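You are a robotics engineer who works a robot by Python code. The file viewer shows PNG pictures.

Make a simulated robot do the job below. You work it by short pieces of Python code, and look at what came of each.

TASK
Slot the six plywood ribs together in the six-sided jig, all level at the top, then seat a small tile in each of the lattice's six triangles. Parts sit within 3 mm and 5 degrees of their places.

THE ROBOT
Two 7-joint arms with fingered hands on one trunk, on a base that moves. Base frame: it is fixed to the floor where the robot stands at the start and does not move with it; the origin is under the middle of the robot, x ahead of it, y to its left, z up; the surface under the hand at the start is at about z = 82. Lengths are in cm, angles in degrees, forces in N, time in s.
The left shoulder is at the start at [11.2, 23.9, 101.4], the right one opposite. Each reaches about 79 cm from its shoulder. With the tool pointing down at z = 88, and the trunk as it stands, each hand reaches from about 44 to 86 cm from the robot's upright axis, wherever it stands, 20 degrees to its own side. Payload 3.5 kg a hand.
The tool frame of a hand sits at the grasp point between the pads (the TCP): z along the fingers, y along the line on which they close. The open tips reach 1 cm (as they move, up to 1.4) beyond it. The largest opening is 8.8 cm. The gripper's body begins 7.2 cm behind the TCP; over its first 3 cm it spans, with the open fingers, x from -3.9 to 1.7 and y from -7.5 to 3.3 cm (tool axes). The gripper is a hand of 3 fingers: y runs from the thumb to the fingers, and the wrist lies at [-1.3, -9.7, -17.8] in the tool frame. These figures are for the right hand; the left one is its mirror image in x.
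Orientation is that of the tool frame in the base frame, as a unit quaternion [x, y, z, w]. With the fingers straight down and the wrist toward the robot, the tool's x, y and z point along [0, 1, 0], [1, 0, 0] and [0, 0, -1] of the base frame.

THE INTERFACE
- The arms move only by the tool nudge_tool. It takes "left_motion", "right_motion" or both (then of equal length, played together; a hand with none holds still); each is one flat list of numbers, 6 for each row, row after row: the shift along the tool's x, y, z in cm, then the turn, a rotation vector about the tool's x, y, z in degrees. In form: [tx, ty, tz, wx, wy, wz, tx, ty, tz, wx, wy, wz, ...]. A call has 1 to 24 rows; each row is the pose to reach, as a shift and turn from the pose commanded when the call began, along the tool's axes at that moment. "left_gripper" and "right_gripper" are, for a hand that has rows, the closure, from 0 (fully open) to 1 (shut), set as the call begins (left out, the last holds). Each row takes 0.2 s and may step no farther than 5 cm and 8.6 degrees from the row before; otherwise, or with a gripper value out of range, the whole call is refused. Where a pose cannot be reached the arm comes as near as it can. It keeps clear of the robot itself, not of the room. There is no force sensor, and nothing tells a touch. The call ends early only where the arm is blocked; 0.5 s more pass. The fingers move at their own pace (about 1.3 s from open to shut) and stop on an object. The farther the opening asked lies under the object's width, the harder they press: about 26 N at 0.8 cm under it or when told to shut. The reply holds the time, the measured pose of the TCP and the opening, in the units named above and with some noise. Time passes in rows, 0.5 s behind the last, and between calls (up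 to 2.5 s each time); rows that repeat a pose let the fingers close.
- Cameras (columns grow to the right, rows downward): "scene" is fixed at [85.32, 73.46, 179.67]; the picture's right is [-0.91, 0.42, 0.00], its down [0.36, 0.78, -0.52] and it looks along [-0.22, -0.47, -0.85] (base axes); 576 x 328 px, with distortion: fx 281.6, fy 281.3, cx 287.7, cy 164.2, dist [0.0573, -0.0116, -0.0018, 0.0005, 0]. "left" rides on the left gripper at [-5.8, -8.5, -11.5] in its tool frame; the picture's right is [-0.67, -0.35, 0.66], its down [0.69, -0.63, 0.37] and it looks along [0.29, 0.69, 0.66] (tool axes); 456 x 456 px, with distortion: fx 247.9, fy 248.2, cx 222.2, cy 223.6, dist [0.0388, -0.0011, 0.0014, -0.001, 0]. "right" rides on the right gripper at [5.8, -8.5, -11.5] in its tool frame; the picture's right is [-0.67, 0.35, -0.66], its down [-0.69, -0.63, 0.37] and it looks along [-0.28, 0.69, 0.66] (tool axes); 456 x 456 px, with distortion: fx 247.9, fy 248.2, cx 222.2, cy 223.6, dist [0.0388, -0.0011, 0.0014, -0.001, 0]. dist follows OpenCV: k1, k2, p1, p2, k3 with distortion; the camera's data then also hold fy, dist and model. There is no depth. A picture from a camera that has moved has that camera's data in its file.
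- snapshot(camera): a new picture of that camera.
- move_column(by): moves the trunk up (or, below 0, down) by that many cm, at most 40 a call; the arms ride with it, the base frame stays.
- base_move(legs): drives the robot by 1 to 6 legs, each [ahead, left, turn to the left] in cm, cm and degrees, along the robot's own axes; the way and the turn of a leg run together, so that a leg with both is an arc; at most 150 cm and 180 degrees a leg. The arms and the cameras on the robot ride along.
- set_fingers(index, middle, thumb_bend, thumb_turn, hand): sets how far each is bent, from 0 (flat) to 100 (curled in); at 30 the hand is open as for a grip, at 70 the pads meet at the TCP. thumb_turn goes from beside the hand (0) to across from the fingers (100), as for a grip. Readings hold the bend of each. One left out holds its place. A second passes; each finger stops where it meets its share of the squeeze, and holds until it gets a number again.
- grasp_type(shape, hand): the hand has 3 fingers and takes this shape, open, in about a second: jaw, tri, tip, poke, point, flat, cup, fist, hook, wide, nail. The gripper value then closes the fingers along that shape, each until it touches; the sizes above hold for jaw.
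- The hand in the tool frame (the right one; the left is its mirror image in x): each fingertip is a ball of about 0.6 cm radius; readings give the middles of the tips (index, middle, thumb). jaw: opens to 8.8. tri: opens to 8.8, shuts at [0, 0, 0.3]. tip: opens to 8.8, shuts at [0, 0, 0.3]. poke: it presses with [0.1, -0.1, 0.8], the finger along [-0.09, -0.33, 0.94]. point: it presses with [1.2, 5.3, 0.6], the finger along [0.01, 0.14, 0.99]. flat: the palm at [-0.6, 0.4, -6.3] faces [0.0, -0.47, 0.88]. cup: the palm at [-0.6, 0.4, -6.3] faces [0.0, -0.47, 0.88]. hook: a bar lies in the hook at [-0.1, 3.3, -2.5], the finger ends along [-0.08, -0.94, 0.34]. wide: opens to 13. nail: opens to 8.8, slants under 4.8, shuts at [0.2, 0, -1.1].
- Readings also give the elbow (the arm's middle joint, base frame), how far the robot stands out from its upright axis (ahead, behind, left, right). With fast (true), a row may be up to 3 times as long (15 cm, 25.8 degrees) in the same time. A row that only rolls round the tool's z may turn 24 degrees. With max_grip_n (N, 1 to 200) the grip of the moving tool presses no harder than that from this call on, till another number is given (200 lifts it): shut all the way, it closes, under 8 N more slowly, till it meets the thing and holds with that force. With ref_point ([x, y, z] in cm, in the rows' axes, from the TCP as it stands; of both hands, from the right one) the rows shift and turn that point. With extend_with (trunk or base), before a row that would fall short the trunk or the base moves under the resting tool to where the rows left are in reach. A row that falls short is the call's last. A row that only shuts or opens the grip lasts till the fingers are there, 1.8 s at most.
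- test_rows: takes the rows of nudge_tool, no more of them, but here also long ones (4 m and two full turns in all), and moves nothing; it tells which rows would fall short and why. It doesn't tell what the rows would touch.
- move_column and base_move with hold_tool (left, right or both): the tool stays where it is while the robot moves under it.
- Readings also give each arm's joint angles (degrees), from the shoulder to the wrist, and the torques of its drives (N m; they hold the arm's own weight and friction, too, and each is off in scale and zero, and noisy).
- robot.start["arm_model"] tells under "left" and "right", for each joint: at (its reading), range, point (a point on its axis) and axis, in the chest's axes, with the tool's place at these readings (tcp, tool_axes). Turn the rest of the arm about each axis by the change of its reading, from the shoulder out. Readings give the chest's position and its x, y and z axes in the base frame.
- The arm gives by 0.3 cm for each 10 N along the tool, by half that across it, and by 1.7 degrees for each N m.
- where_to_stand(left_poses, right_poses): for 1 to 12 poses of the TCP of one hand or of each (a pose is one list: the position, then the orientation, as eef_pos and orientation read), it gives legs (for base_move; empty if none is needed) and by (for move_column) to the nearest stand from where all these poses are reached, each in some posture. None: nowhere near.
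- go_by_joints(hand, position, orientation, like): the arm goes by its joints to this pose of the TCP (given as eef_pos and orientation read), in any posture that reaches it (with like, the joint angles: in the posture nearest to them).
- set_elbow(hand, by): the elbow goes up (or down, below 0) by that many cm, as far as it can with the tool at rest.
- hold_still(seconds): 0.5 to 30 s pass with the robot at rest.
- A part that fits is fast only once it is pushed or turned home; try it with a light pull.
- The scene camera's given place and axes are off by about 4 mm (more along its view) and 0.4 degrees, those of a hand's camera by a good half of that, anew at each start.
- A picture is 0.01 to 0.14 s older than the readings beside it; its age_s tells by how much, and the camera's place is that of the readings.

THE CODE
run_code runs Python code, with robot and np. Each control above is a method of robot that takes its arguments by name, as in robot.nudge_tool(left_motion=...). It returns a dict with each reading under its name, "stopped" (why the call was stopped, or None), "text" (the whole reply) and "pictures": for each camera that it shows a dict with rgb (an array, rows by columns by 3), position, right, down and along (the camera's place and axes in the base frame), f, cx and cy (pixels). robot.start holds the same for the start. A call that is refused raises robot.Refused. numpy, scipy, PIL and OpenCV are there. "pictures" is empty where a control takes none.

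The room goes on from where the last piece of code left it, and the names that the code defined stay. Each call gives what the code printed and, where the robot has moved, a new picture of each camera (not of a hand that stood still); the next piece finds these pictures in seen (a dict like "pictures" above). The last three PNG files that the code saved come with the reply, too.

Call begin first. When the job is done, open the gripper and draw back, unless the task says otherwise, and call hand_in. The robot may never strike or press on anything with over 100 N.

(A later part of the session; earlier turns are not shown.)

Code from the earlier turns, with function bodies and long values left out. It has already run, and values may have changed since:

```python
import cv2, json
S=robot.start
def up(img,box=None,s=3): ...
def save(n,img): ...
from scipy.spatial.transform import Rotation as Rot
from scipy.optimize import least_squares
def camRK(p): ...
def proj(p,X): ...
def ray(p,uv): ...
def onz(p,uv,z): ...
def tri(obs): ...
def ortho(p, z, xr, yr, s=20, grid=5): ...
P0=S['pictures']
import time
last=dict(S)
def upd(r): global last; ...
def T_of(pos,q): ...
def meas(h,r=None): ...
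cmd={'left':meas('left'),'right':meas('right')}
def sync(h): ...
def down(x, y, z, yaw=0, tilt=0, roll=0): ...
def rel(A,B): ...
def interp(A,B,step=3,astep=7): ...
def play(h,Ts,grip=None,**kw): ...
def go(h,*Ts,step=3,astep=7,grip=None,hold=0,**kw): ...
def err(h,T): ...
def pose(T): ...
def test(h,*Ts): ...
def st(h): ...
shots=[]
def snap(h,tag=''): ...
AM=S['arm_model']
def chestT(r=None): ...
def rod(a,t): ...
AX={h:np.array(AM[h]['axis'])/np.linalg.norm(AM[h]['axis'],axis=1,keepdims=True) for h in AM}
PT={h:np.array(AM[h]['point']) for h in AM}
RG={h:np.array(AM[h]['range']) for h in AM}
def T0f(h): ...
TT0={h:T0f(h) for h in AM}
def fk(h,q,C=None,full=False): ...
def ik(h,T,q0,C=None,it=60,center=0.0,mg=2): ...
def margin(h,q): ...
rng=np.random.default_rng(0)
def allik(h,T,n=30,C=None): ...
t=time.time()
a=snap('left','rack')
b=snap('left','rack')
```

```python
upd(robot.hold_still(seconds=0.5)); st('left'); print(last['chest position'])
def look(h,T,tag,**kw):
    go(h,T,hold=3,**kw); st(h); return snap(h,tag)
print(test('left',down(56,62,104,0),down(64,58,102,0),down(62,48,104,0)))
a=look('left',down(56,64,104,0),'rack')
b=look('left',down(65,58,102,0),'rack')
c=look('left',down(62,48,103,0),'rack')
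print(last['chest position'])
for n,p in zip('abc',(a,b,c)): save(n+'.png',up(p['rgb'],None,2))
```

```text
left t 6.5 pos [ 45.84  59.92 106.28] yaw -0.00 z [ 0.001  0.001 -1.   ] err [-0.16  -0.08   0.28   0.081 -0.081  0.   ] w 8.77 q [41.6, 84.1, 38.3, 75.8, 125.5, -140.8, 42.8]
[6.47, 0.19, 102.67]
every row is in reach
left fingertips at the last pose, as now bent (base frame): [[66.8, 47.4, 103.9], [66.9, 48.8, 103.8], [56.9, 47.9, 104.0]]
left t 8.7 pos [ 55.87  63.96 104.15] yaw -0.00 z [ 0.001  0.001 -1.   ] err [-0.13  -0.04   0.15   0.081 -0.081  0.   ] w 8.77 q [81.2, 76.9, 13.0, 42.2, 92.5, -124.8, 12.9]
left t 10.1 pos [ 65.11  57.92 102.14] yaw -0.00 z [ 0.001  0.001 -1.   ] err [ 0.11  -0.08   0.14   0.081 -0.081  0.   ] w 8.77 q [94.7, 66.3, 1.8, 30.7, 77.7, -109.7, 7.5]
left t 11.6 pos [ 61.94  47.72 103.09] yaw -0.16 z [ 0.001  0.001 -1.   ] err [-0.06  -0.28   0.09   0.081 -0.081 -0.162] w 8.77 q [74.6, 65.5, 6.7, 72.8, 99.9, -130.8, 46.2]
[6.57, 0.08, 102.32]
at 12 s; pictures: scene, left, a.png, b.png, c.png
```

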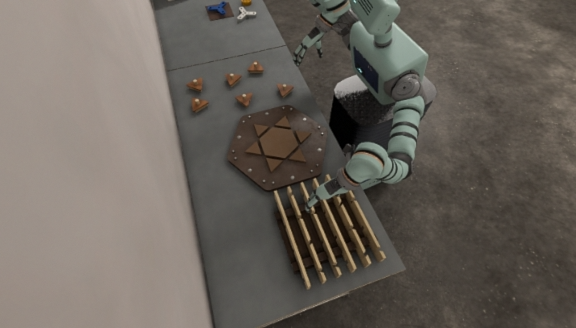

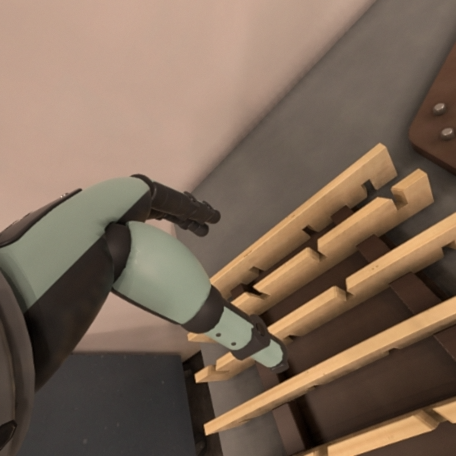

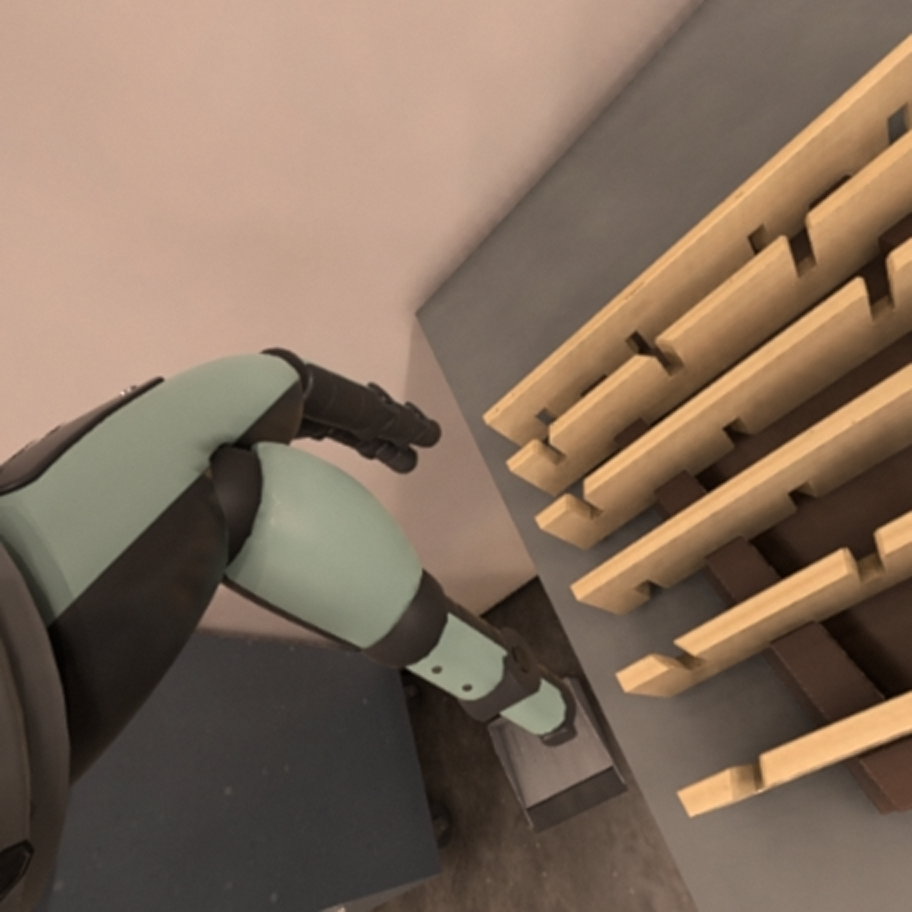

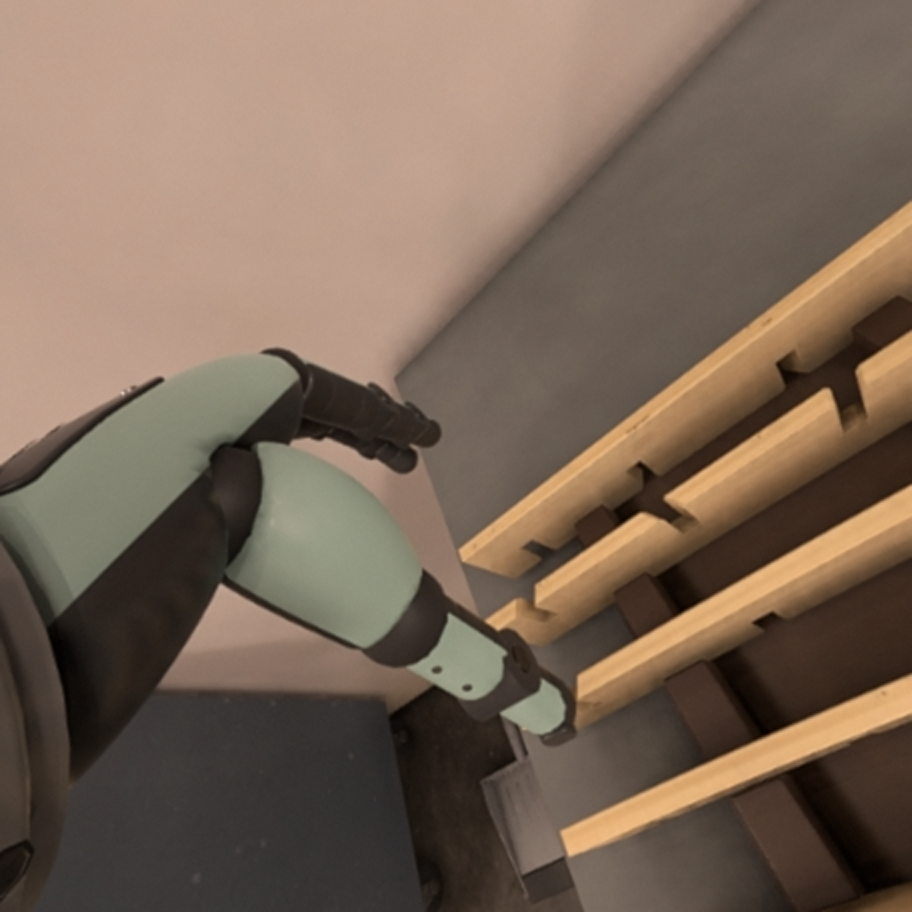

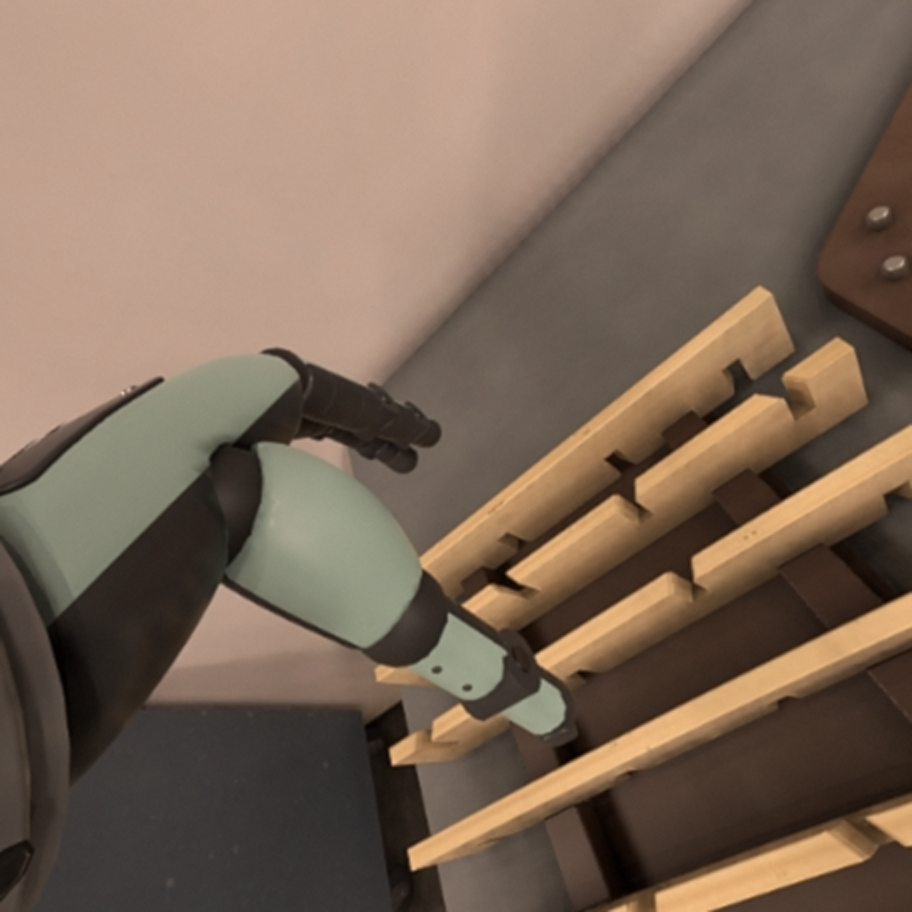

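```python
cms=[None,down(44,46,108,0),down(46,60,106,0),down(56,64,104,0),down(65,58,102,0),down(62,48,103,0)][1:]
for p,Tc in zip(shots,cms):
    p['Tc']=Tc
    R,c,K,d=camRK(p)
    for T in (p['T'],Tc):
        print(T[:3,:3].T@(c-T[:3,3]), Rot.from_matrix(T[:3,:3].T@R.T).as_rotvec(degrees=True),end=' | ')
    print()
print(last['text'])
print(fk('left',last['left_joint angles']))
print(repr(shots[-1]['right']),repr(shots[-1]['position']), list(shots[-1]['right']))
```

```text
[ -5.751  -8.426 -11.448] [ -41.713  -46.776 -130.791] | [ -5.71  -8.47 -11.22] [ -41.236  -46.866 -131.029] | 
[ -5.734  -8.514 -11.42 ] [ -41.37   -46.785 -130.851] | [ -5.84  -8.7  -11.69] [ -41.495  -46.844 -130.787] | 
[ -5.844  -8.484 -11.54 ] [ -41.399  -46.832 -130.852] | [ -5.9   -8.63 -11.67] [ -41.523  -46.891 -130.788] | 
[ -5.824  -8.614 -11.49 ] [ -41.421  -46.8   -130.809] | [ -5.92  -8.52 -11.61] [ -41.546  -46.86  -130.745] | 
[ -5.728  -8.598 -11.39 ] [ -41.445  -46.818 -131.05 ] | [ -6.    -8.69 -11.46] [ -41.478  -46.908 -130.842] | 
t: 11.6
left_eef_pos: [61.94, 47.72, 103.09]
left_orientation: [0.708, 0.706, 0.001, 0.0]
left_width: 8.77
left_shape: jaw
left_bend: [30.0, 30.0, 30.0, 97.0]
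left_fingertips: [[-0.52, 4.89, 0.14], [0.94, 5.02, 0.25], [-0.02, -5.0, 0.07]]
left_joint angles: [74.6, 65.5, 6.7, 72.8, 99.9, -130.8, 46.2]
left_joint torques: [12.39, 10.12, 3.7, 3.08, 0.13, 0.18, 0.12]
left_elbow: [32.56, 46.01, 100.07]
right_eef_pos: [40.27, -4.53, 107.05]
right_orientation: [0.707, 0.707, -0.001, 0.001]
right_width: 8.77
right_shape: jaw
right_bend: [30.0, 30.0, 30.0, 97.0]
right_fingertips: [[0.45, 4.95, 0.22], [-0.91, 4.99, 0.35], [0.04, -5.0, 0.08]]
right_joint angles: [144.7, 59.7, -73.2, 124.7, -118.5, 115.0, -120.8]
right_joint torques: [8.86, 2.08, 3.42, -3.42, -0.48, -0.35, -0.01]
right_elbow: [32.3, -34.33, 123.75]
left joints allow a turn about the tool's z of: [50.0, -100.0]
trunk travel left (down, up): [-11.3, 34.1]
robot x, y, heading: [-0.17, -0.13, 0.0]
stands out: [68.3, 23.9, 54.9, 40.3]
chest position: [6.57, 0.08, 102.32]
chest axes: [[0.9517, -0.0003, -0.307], [0.0, 1.0, -0.0012], [0.307, 0.0012, 0.9517]]
[[  0.002   1.      0.004  61.535]
 [  1.     -0.002   0.001  47.67 ]
 [  0.001   0.004  -1.    103.439]
 [  0.      0.      0.      1.   ]]
array([-0.348, -0.671, -0.655]) array([ 53.31,  42.  , 114.46]) [np.float64(-0.3484), np.float64(-0.6709), np.float64(-0.6546)]
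at 12 s; pictures: none, as the robot has not moved
```

```python
s0,s1,s2,s3,s4=shots[:5]
H=lambda u,v:(u/2-0.25,v/2-0.25)
print(tri([(s0,H(588,252)),(s1,H(744,85)),(s4,H(760,286))]))
print(tri([(s1,H(426,394)),(s2,H(483,417)),(s3,H(459,551))]))
print(tri([(s1,H(477,516)),(s2,H(570,587)),(s3,H(561,832)),(s4,H(408,850))]))
save('a.png',ortho(s4,88.2,(45,75),(25,68),25))
save('b.png',ortho(s1,88.2,(42,75),(25,68),25))
save('c.png',ortho(s2,88.2,(42,75),(25,68),25))
```

```text
(array([71.1  , 32.682, 89.384]), [array([ 0.1, -0.5]), array([-0.4,  0.2]), array([0.3, 0.6])])
(array([74.629, 65.453, 89.002]), [array([ 0.1, -0.2]), array([0.5, 0.4]), array([-0.6, -0.1])])
(array([59.756, 66.971, 88.74 ]), [array([ 0.3, -0.1]), array([1.1, 0.8]), array([-0.7, -0.6]), array([-1. , -0.5])])
at 12 s; pictures: a.png, b.png, c.png
```

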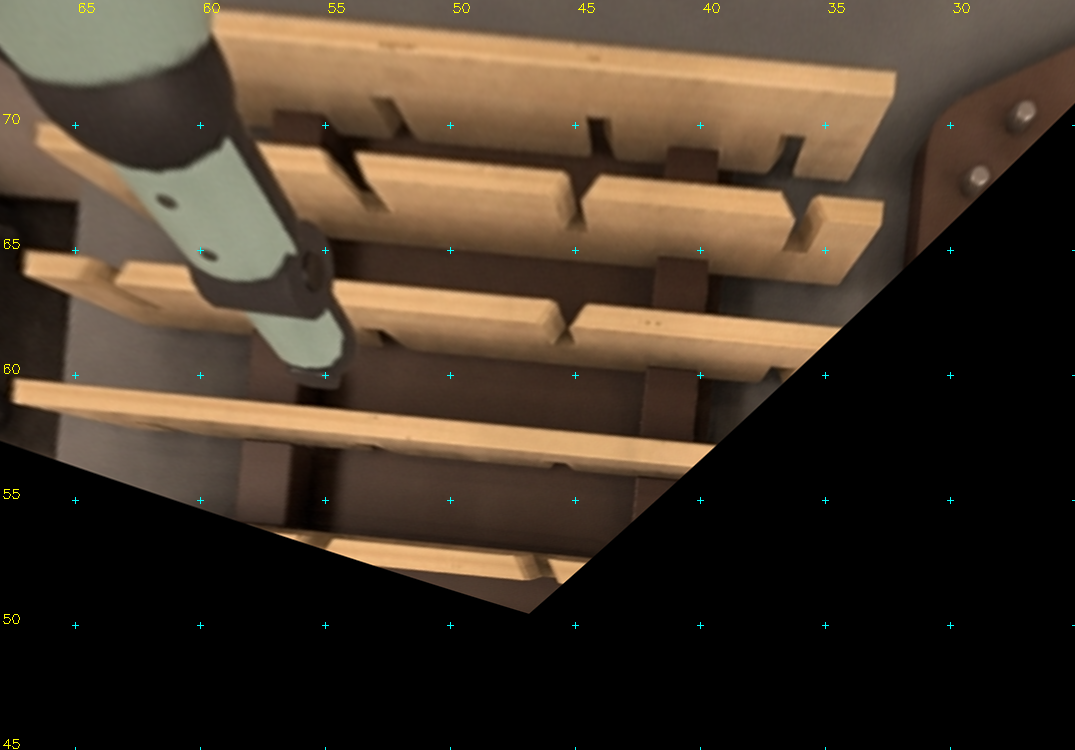

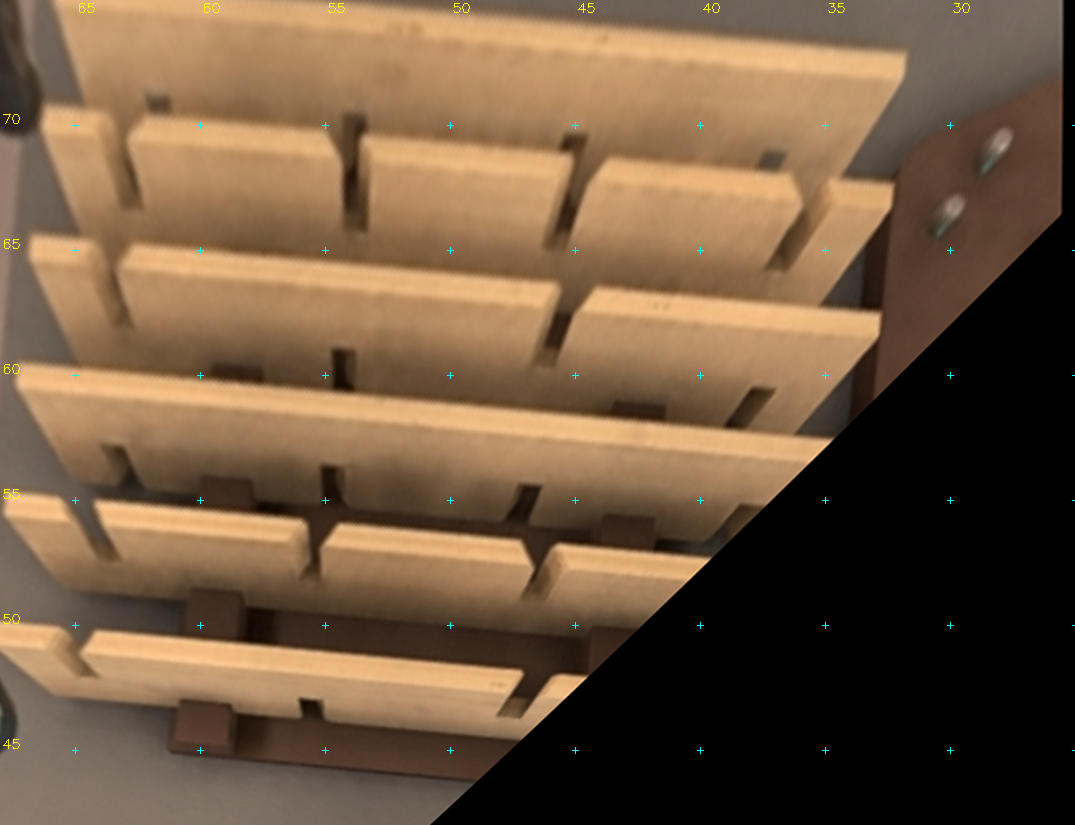

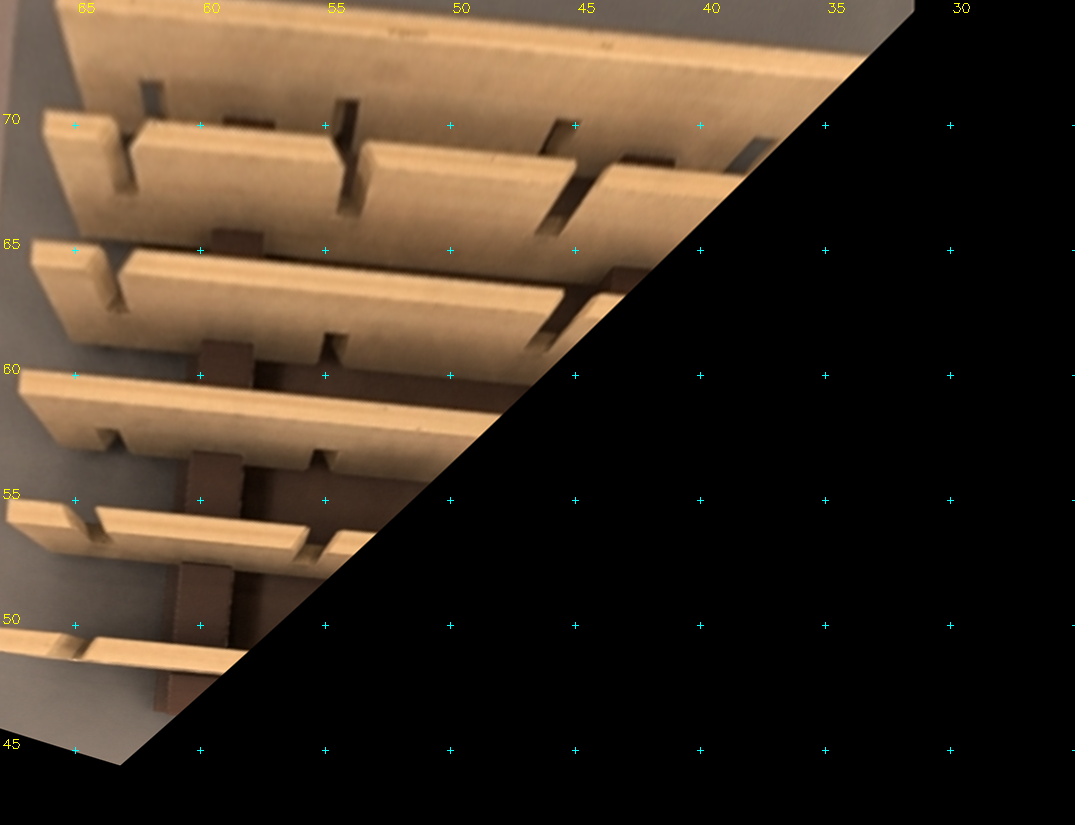

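```python
print(test('right',down(46,-8,106,0),down(46,-25,106,0),down(44,-40,106,0)))
a=look('right',down(46,-8,106,0),'jig')
b=look('right',down(46,-25,106,0),'tiles')
c=look('right',down(44,-40,106,0),'tiles')
for n,p in zip('abc',(a,b,c)): save(n+'.png',up(p['rgb'],None,2))
```

```text
right hand would fall short: row 3 (row 3: joint 7 at its end (1 is at the shoulder); short by 3.5 cm and 0.0 degrees; another posture of the arm reaches the last pose; with extend_with the robot looks for a place from which the rows are in reach)
right fingertips at the last pose, as now bent (base frame): [[48.8, -39.6, 105.8], [48.9, -41.0, 105.7], [38.9, -40.1, 105.9]]
right t 13.6 pos [ 45.83  -8.1  106.21] yaw 0.16 z [ 0.    -0.003 -1.   ] err [-0.17  -0.1    0.21  -0.162 -0.     0.162] w 8.77 q [139.6, 66.0, -77.0, 121.6, -121.5, 109.2, -128.5]
right t 15.5 pos [ 45.91 -25.2  106.03] yaw 0.16 z [-0.     0.003 -1.   ] err [-0.09  -0.2    0.03   0.162  0.     0.162] w 8.77 q [133.1, 99.3, -76.0, 127.6, -115.5, 102.4, -152.5]
right t 17.1 pos [ 44.28 -36.22 105.86] yaw 0.16 z [-0.     0.003 -1.   ] err [ 0.28   3.78  -0.14   0.162  0.     0.162] w 8.77 q [119.2, 117.6, -68.1, 123.0, -108.0, 95.7, -172.6]
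at 17 s; pictures: scene, right, a.png, b.png, c.png
```

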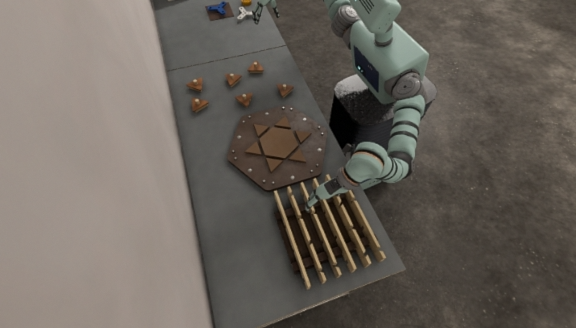

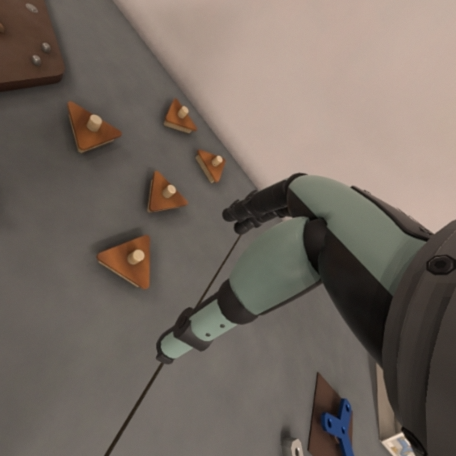

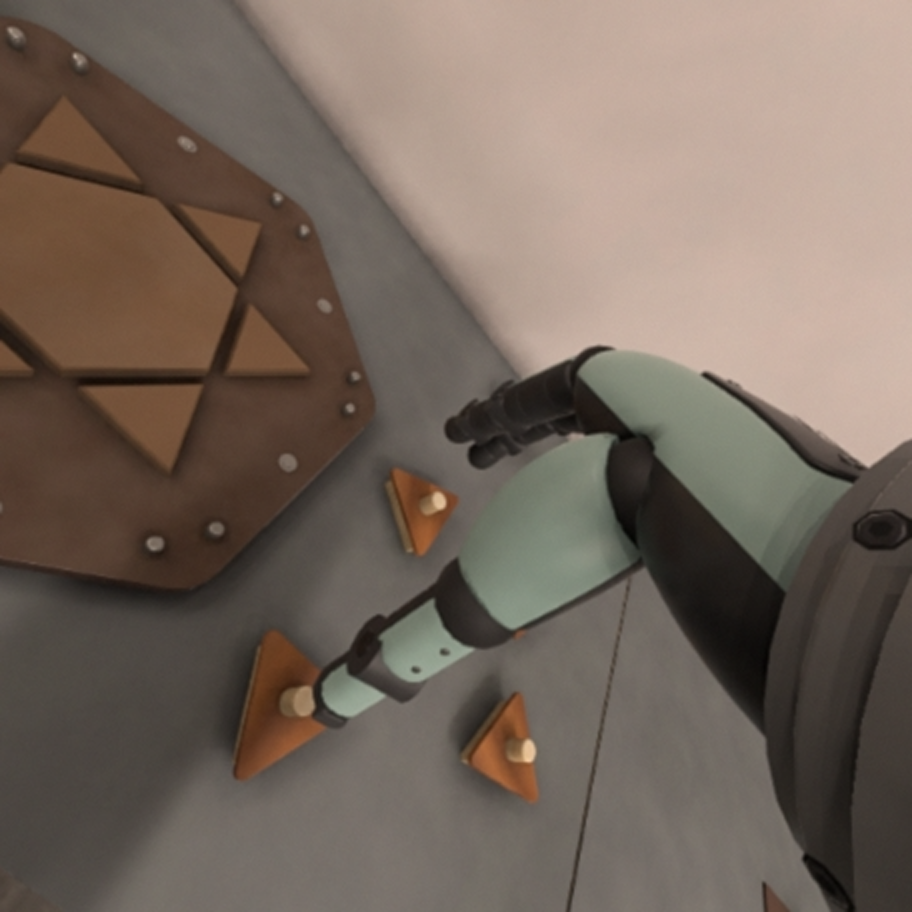

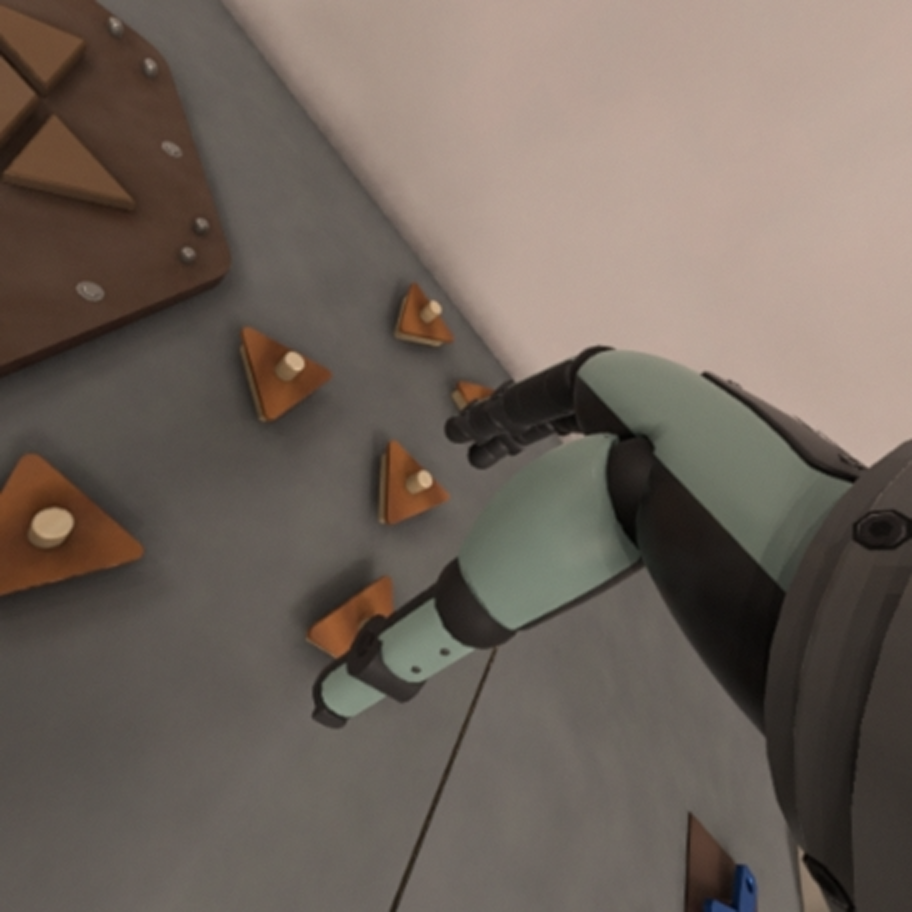

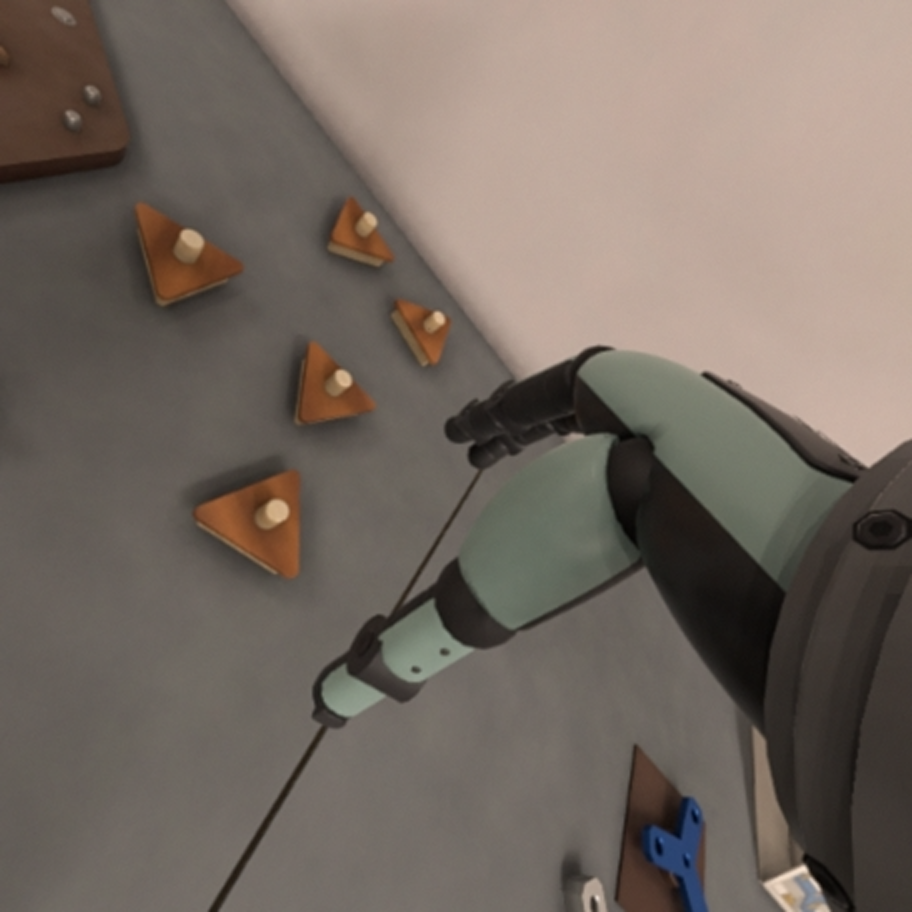

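```python
print(last['text'][:500]); sync('right')
def play(h,Ts,grip=None,**kw):
    r=None
    for i in range(0,len(Ts),24):
        ch=Ts[i:i+24]
        a={h+'_motion':[float(v) for T in ch for v in rel(cmd[h],T)]}
        if grip is not None and i==0: a[h+'_gripper']=float(grip)
        r=upd(robot.nudge_tool(**a,**kw))
        cmd[h]=ch[-1].copy()
        if r['stopped'] or 'short' in r['text']:
            print('STOPPED',r['stopped']); print([l for l in r['text'].split('\n') if 'short' in l or 'stop' in l]); sync(h); raise RuntimeError('stopped')
    return r
L=[down(54,28,104,0),down(50,20,102,-20),down(55,26,102,-50),down(62,27,102,-80),down(68,22,102,-105)]
print(test('left',*L))
```

```text
t: 17.1
left_eef_pos: [61.92, 47.73, 103.06]
left_orientation: [0.707, 0.707, 0.001, 0.0]
left_width: 8.77
left_shape: jaw
left_bend: [30.0, 30.0, 30.0, 97.0]
left_fingertips: [[-0.52, 4.89, 0.14], [0.94, 5.02, 0.25], [-0.02, -5.0, 0.07]]
left_joint angles: [74.1, 65.1, 6.9, 72.6, 99.2, -130.2, 45.6]
left_joint torques: [12.38, 9.91, 3.71, 3.05, 0.16, 0.2, 0.1]
left_elbow: [32.56, 45.98, 100.12]
right_eef_pos: [44.28, -36.22, 105.86]
right_orientation: [0.706, 0.708, 0.001, -0.001]
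right_width: 
left hand would fall short: row 5 (row 5: the arm is stretched; short by 2.4 cm and 8.0 degrees; no clear posture reaches the last pose from here; it does with the base 10.0 cm ahead and 0.0 to the left; it does with the tool turned by [15.0, -26.0, 0.0] degrees about the base axes; with extend_with the robot looks for a place from which the rows are in reach)
left fingertips at the last pose, as now bent (base frame): [[66.1, 17.3, 101.9], [67.4, 16.8, 101.8], [69.1, 26.7, 102.0]]
at 17 s; pictures: scene
```

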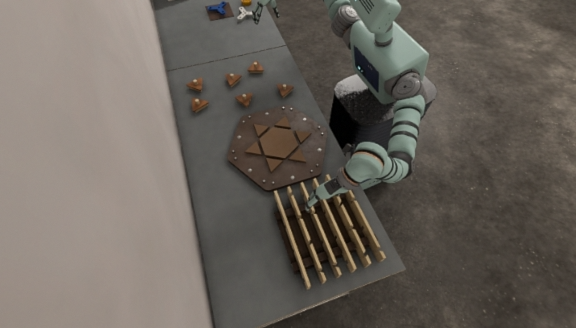

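```python
print(last['text'][500:])
L=[down(54,26,106,0),down(50,17,100,10),down(57,22,100,-25),down(62,24,103,-50),down(66,19,99,-75)]
print(test('left',*L))
ps=[look('left',T,'jig') for T in L]
save('a.png',np.vstack([np.hstack([p['rgb'] for p in ps[:3]]),np.hstack([p['rgb'] for p in ps[3:]]+[ps[0]['rgb']*0])]))
```

```text
8.77
right_shape: jaw
right_bend: [30.0, 30.0, 30.0, 97.0]
right_fingertips: [[0.45, 4.95, 0.22], [-0.91, 4.99, 0.35], [0.04, -5.0, 0.08]]
right_joint angles: [119.2, 117.6, -68.1, 123.0, -108.0, 95.7, -172.6]
right_joint torques: [4.81, -1.04, 4.15, -2.6, -0.36, -0.39, 0.0]
right_elbow: [11.77, -52.14, 112.37]
right hand out of reach, approached as far as the arm can: row 5 (row 5: joint 7 at its end (1 is at the shoulder); short by 1.4 cm and 0.0 degrees)
right joints allow a turn about the tool's z of: [60.0, 0.0]
trunk travel left (down, up): [-11.3, 34.1]
robot x, y, heading: [-0.17, -0.13, 0.0]
stands out: [68.3, 23.9, 54.9, 59.4]
chest position: [6.5, -0.07, 102.62]
chest axes: [[0.9531, -0.0001, -0.3026], [0.0, 1.0, -0.0002], [0.3026, 0.0002, 0.9531]]
every row is in reach
left fingertips at the last pose, as now bent (base frame): [[66.6, 14.0, 98.9], [68.0, 14.3, 98.8], [64.6, 23.7, 99.0]]
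left t 20.1 pos [ 53.96  25.83 105.88] yaw -0.00 z [ 0.001  0.001 -1.   ] err [-0.04  -0.17  -0.12   0.081 -0.081  0.   ] w 8.77 q [87.9, 72.9, -22.1, 110.6, 126.4, -136.1, 100.2]
left t 21.6 pos [49.85 17.02 99.97] yaw 9.82 z [-0.001 -0.002 -1.   ] err [-0.15   0.02  -0.03  -0.088  0.074 -0.183] w 8.77 q [98.3, 68.7, -44.3, 126.0, 125.2, -136.1, 133.8]
left t 23.3 pos [56.82 21.95 99.93] yaw -25.00 z [ 0.003  0.007 -1.   ] err [-0.18  -0.05  -0.07   0.378 -0.167 -0.005] w 8.77 q [74.9, 55.8, -10.0, 107.2, 115.8, -131.0, 69.9]
left t 25.0 pos [ 61.95  23.72 103.12] yaw -50.27 z [ 0.002  0.001 -1.   ] err [-0.05  -0.28   0.12   0.039 -0.108 -0.269] w 8.77 q [84.1, 47.6, -3.5, 81.0, 124.8, -138.9, 38.0]
left t 26.5 pos [65.87 18.78 99.14] yaw -75.07 z [ 0.002  0.002 -1.   ] err [-0.13  -0.22   0.14   0.129 -0.099 -0.068] w 8.77 q [90.9, 35.9, -3.9, 58.9, 123.7, -140.7, 9.3]
at 27 s; pictures: scene, left, a.png
```

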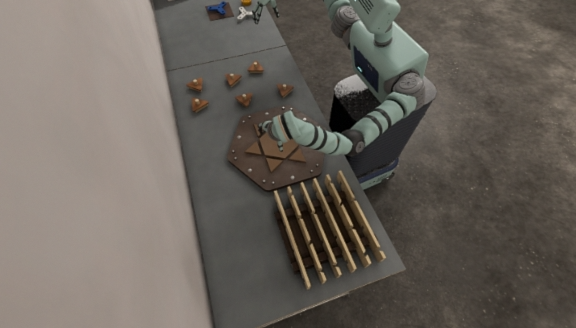

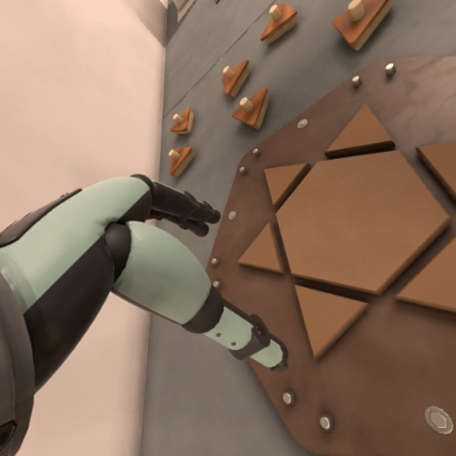

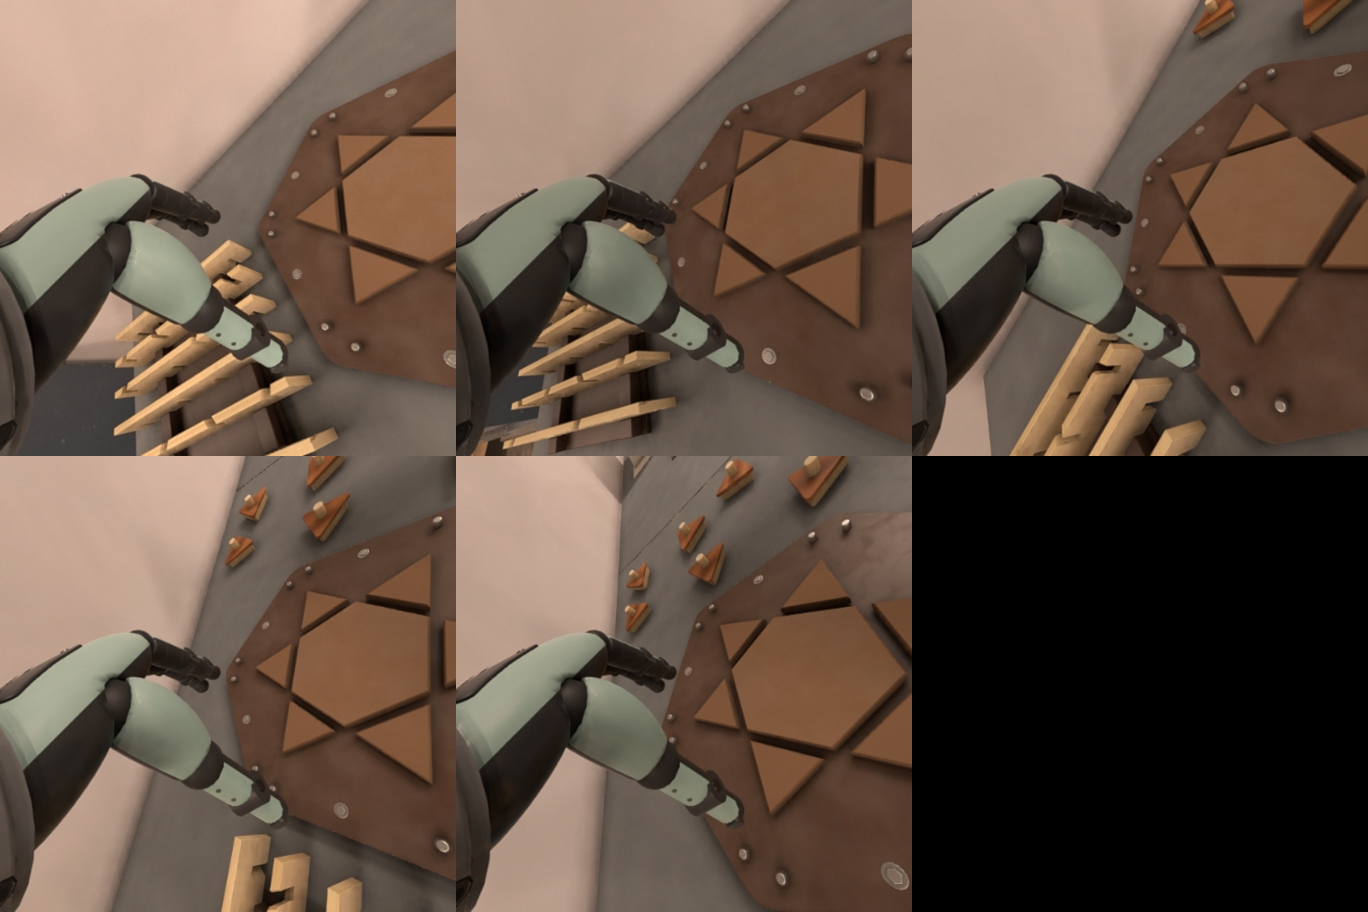

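```python
from scipy.ndimage import map_coordinates, gaussian_filter
def corr(p,he,dp=None):
    # he: camera-frame shift (cm) and turn (deg); dp: base-frame shift and turn of this picture
    R,c,K,d=camRK(p)
    c=c+R.T@he[:3]; R=Rot.from_rotvec(he[3:],degrees=True).as_matrix().T@R
    if dp is not None:
        c=c+dp[:3]; R=R@Rot.from_rotvec(dp[3:],degrees=True).as_matrix().T
    q=dict(p);q['position']=c;q['right'],q['down'],q['along']=R;return q
def uv_(a): return np.array([np.cos(np.radians(a)),np.sin(np.radians(a)),0.])
def jig_polys(J):
    cx,cy,z,a,A,g=J[:6];c=np.array([cx,cy,z]);P=[]
    P.append([c+uv_(a+30+60*k)*(A-g/2)/np.cos(np.pi/6) for k in range(6)])
    for k in range(6):
        t=c+uv_(a+60*k)*A*4/3; r=A/3-g/2
        P.append([t+uv_(a+60*k+120*j)*2*r for j in range(3)])
    return P
def poly_edges(P): return np.array([(pl[i],pl[(i+1)%len(pl)]) for pl in P for i in range(len(pl))])
def gray(p):
    if 'g' not in p: p['g']=gaussian_filter(p['rgb'].astype(float)@np.array([.5,.4,.1]),0.6)
    return p['g']
def find_edges(p,E,n=10,w=4,sign=1,thr=3,mask=None,img=None,t0=0.12):
    # E: (m,2,3) edges; returns edge index, t, found pixel, normal. sign +1: brighter on the left of the edge seen from above (ccw polygon: inside)
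    g=gray(p) if img is None else img
    ts=np.linspace(t0,1-t0,n);X=E[:,None,0]+(E[:,None,1]-E[:,None,0])*ts[None,:,None]
    dirs=(E[:,1]-E[:,0]);dirs/=np.linalg.norm(dirs,axis=1,keepdims=True)
    u=proj(p,X);u2=proj(p,X+0.05*dirs[:,None]);tg=u2-u;tg/=np.linalg.norm(tg,axis=-1,keepdims=True)+1e-12
    nr=np.stack([tg[...,1],-tg[...,0]],-1)
    ss=np.arange(-w-0.5,w+0.51,0.25);out=[]
    Hh,Ww=g.shape
    for i in range(len(E)):
        sg=sign[i] if np.ndim(sign) else sign
        for j in range(n):
            c=u[i,j]
            if not(w+2<c[0]<Ww-w-3 and w+2<c[1]<Hh-w-3):continue
            if mask is not None and mask[int(c[1]),int(c[0])]:continue
            pr=0
            for o in(-1,0,1):
                pts=c+ss[:,None]*nr[i,j]+o*tg[i,j]; pr=pr+map_coordinates(g,[pts[:,1],pts[:,0]],order=1)/3
            d=(pr[4:]-pr[:-4]); d=np.abs(d) if sg==0 else d*sg
            s2=ss[2:-2];k=np.argmax(d)
            if d[k]<thr or k==0 or k==len(d)-1:continue
            a,b=max(0,k-4),min(len(d),k+5);ww=np.clip(d[a:b]-0.6*d[k],0,None)
            s=(ww*s2[a:b]).sum()/ww.sum()
            out.append((i,ts[j],*(c+s*nr[i,j]),*nr[i,j],d[k]))
    return np.array(out).reshape(-1,7)
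def eres(p,E,F):
    i=F[:,0].astype(int);X=E[i,0]+(E[i,1]-E[i,0])*F[:,1:2]
    return ((proj(p,X)-F[:,2:4])*F[:,4:6]).sum(1)
def draw(p,E,s=2,F=None,box=None,col=(0,255,0),im=None):
    if im is None: im=np.ascontiguousarray(up(p['rgb'],None,s))
    for a,b in E:
        u=proj(p,a+(b-a)*np.linspace(0,1,12)[:,None])
        if (u<-5000).any():continue
        cv2.polylines(im,[np.round(((u+0.5)*s-0.5)*16).astype(np.int32)],False,col,1,cv2.LINE_AA,4)
    if F is not None:
        for f in F: cv2.circle(im,tuple(np.round(((f[2:4]+0.5)*s-0.5)*16).astype(int)),20,(255,0,0),-1,cv2.LINE_AA,4)
    if box is not None: im=im[box[1]*s:box[3]*s,box[0]*s:box[2]*s]
    return im
for h in('left','right'):
    p=dict(P0[h]);p['cam']=h;p['tag']='jig';p['T']=meas(h,S);shots.append(p)
JP=[p for p in shots if p['tag']=='jig']
def calib(JP,J,HE,DP,ws=(5,3,2),sp=0.05,sa=0.07):
    for w in ws:
        E=poly_edges(jig_polys(J))
        Fs=[find_edges(corr(p,HE[p['cam']],DP[i]),E,w=w) for i,p in enumerate(JP)]
        def f(x):
            E=poly_edges(jig_polys(x[:6]));he={'left':x[6:12],'right':x[12:18]};dp=x[18:].reshape(-1,6);r=[]
            for i,p in enumerate(JP):
                e=eres(corr(p,he[p['cam']],dp[i]),E,Fs[i])/0.3
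                r.append(np.sign(e)*np.sqrt(np.log1p(e*e))*0.5)
            r.append(x[6:18]/np.array([.25]*3+[.3]*3+[.25]*3+[.3]*3));r.append((dp/np.array([sp]*3+[sa]*3)).ravel())
            return np.concatenate(r)
        o=least_squares(f,np.r_[J,HE['left'],HE['right'],DP.ravel()]);x=o.x
        J=x[:6];HE={'left':x[6:12],'right':x[12:18]};DP=x[18:].reshape(-1,6)
    E=poly_edges(jig_polys(J));sd=np.sqrt(np.diag(np.linalg.inv(o.jac.T@o.jac)))
    print('J',J,'\nHE',HE,'\nsd',sd[:18])
    for i,p in enumerate(JP): print(p['cam'],len(Fs[i]),'%.2f'%np.median(np.abs(eres(corr(p,HE[p['cam']],DP[i]),E,Fs[i]))),DP[i])
    return J,HE,DP,Fs
J,HE,DP,Fs=calib(JP,np.array([60.7,10.7,84.3,-4.5,7.75,1.0]),{'left':np.zeros(6),'right':np.zeros(6)},np.zeros((len(JP),6)))
E=poly_edges(jig_polys(J))
for n,i in zip('ab',(2,5)): save(n+'.png',draw(corr(JP[i],HE[JP[i]['cam']],DP[i]),E,3,Fs[i],(190,50,456,400)))
```

```text
J [60.42  11.04  84.697 -5.346  7.813  1.176] 
HE {'left': array([ 0.07 ,  0.198,  0.21 ,  0.032, -0.019, -0.073]), 'right': array([ 0.145,  0.187, -0.361,  0.115, -0.136, -0.103])} 
sd [0.055 0.052 0.218 0.168 0.03  0.008 0.133 0.106 0.131 0.128 0.091 0.123 0.146 0.124 0.147 0.143 0.122 0.139]
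right 161 0.11 [-0.019 -0.018 -0.017 -0.023  0.03   0.005]
left 131 0.13 [-0.02   0.026 -0.015  0.021  0.02   0.001]
left 215 0.23 [ 0.022 -0.004  0.017 -0.006 -0.022 -0.001]
left 197 0.21 [-0.03  -0.051 -0.035 -0.024  0.037 -0.024]
left 217 0.23 [-0.036  0.01   0.    -0.007  0.032 -0.026]
left 199 0.22 [ 0.049  0.005  0.045 -0.04  -0.048  0.01 ]
left 230 0.13 [ 0.027  0.019 -0.023  0.017  0.01   0.043]
right 230 0.12 [ 0.006  0.013  0.027  0.026 -0.027  0.005]
at 27 s; pictures: a.png, b.png
```

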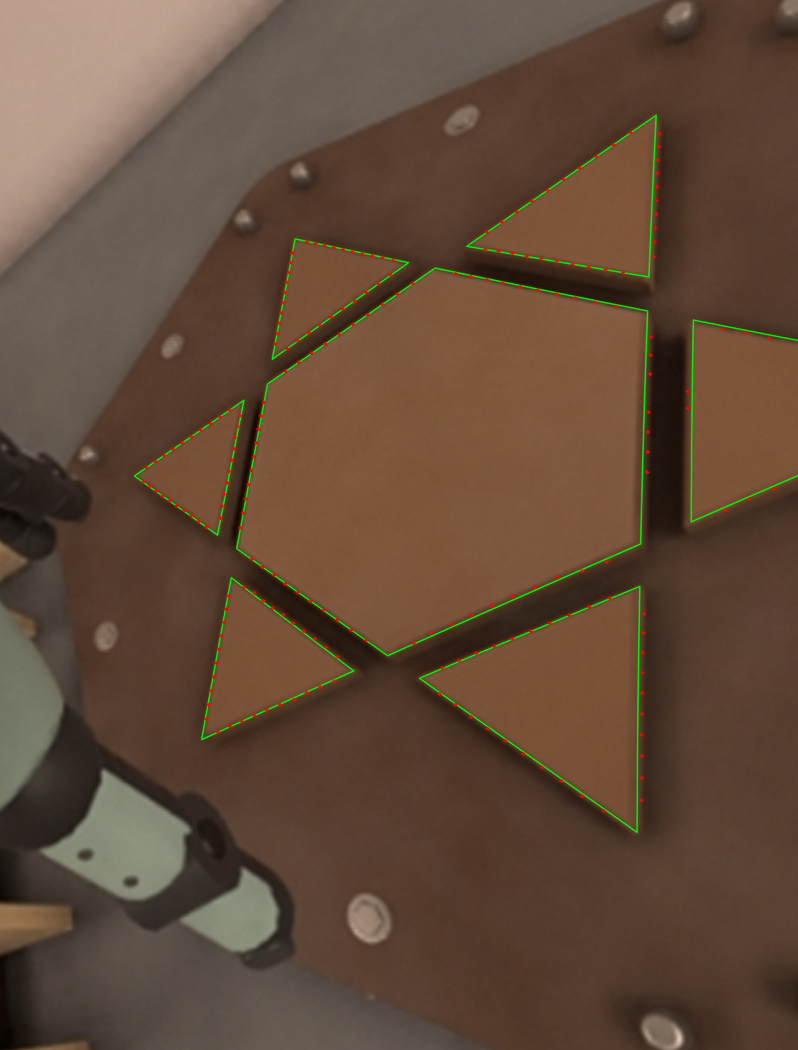

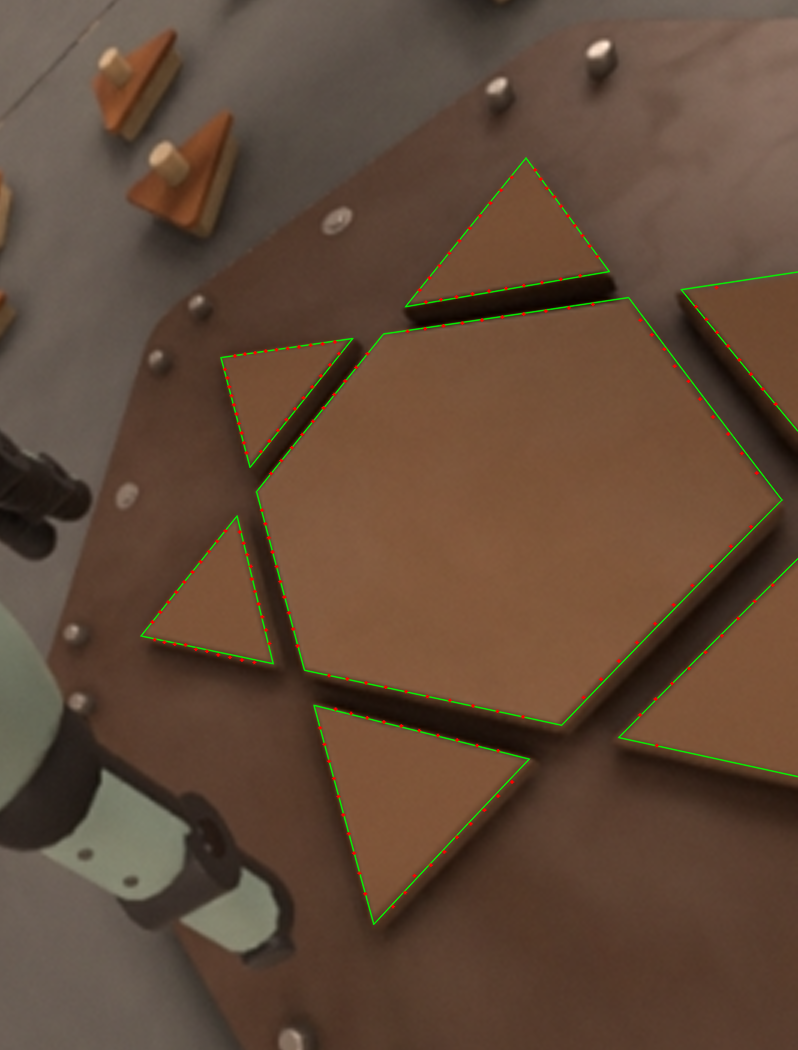

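```python
def aim(h,yaw,tilt,roll,dist,target,px=(340,220)):
    T=down(0,0,0,yaw,tilt,roll)
    p=[q for q in shots if q['cam']==h][0]
    c,v=ray(p,px);Ti=np.linalg.inv(p['T']);ct=Ti[:3,:3]@c+Ti[:3,3];vt=Ti[:3,:3]@v[0]
    T[:3,3]=np.array(target)-T[:3,:3]@(ct+vt*dist);return T
Jc=[60.4,11,84.7]
L=[aim('left',-75,20,0,38,Jc),aim('left',-50,25,15,38,Jc),aim('left',-40,-20,0,40,Jc),aim('left',-20,0,-25,38,Jc),aim('left',-20,-10,25,38,Jc),aim('left',10,-20,0,40,Jc)]
for T in L: print(T[:3,3],T[:3,2],test('left',T)[:200])
print(test('left',*L))
```

```text
[ 66.703  14.828 108.549] [-0.089  0.33  -0.94 ] left hand would fall short: row 1 (row 1: the arm is stretched; short by 1.6 cm and 3.0 degrees; no clear posture reaches the last pose from here; it does with the base 10.0 cm ahead and 0.0 to the le
[ 61.645  11.415 109.629] [-0.064  0.479 -0.875] every row is in reach
left fingertips at the last pose, as now bent (base frame): [[63.9, 7.7, 107.3], [65.1, 8.5, 107.5], [58.5, 14.8, 111.7]]
[ 50.88   28.32  102.948] [ 0.262 -0.22  -0.94 ] every row is in reach
left fingertips at the last pose, as now bent (base frame): [[54.0, 24.9, 104.5], [55.0, 25.9, 104.4], [47.2, 31.3, 101.2]]
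[ 56.242  29.102 101.379] [-0.145 -0.397 -0.906] every row is in reach
left fingertips at the last pose, as now bent (base frame): [[60.5, 26.8, 101.5], [61.0, 28.0, 100.8], [51.4, 30.7, 101.3]]
[ 46.414  13.157 105.265] [ 0.292  0.343 -0.893] every row is in reach
left fingertips at the last pose, as now bent (base frame): [[50.7, 11.1, 105.8], [51.2, 12.3, 106.3], [41.6, 14.8, 104.3]]
[ 41.013  14.841 102.948] [ 0.337  0.059 -0.94 ] left hand would fall short: row 1 (row 1: joint 4 at its end (1 is at the shoulder); short by 4.4 cm and 15.0 degrees; another posture of the arm reaches the last pose; with extend_with the robot look
left hand would fall short: row 1 (row 1: the arm is stretched; short by 1.6 cm and 3.0 degrees; another posture of the arm reaches the last pose; with extend_with the robot looks for a place from which the rows are in reach)
left fingertips at the last pose, as now bent (base frame): [[45.5, 15.1, 104.5], [45.4, 16.5, 104.4], [36.3, 14.0, 101.1]]
at 27 s; pictures: scene
```

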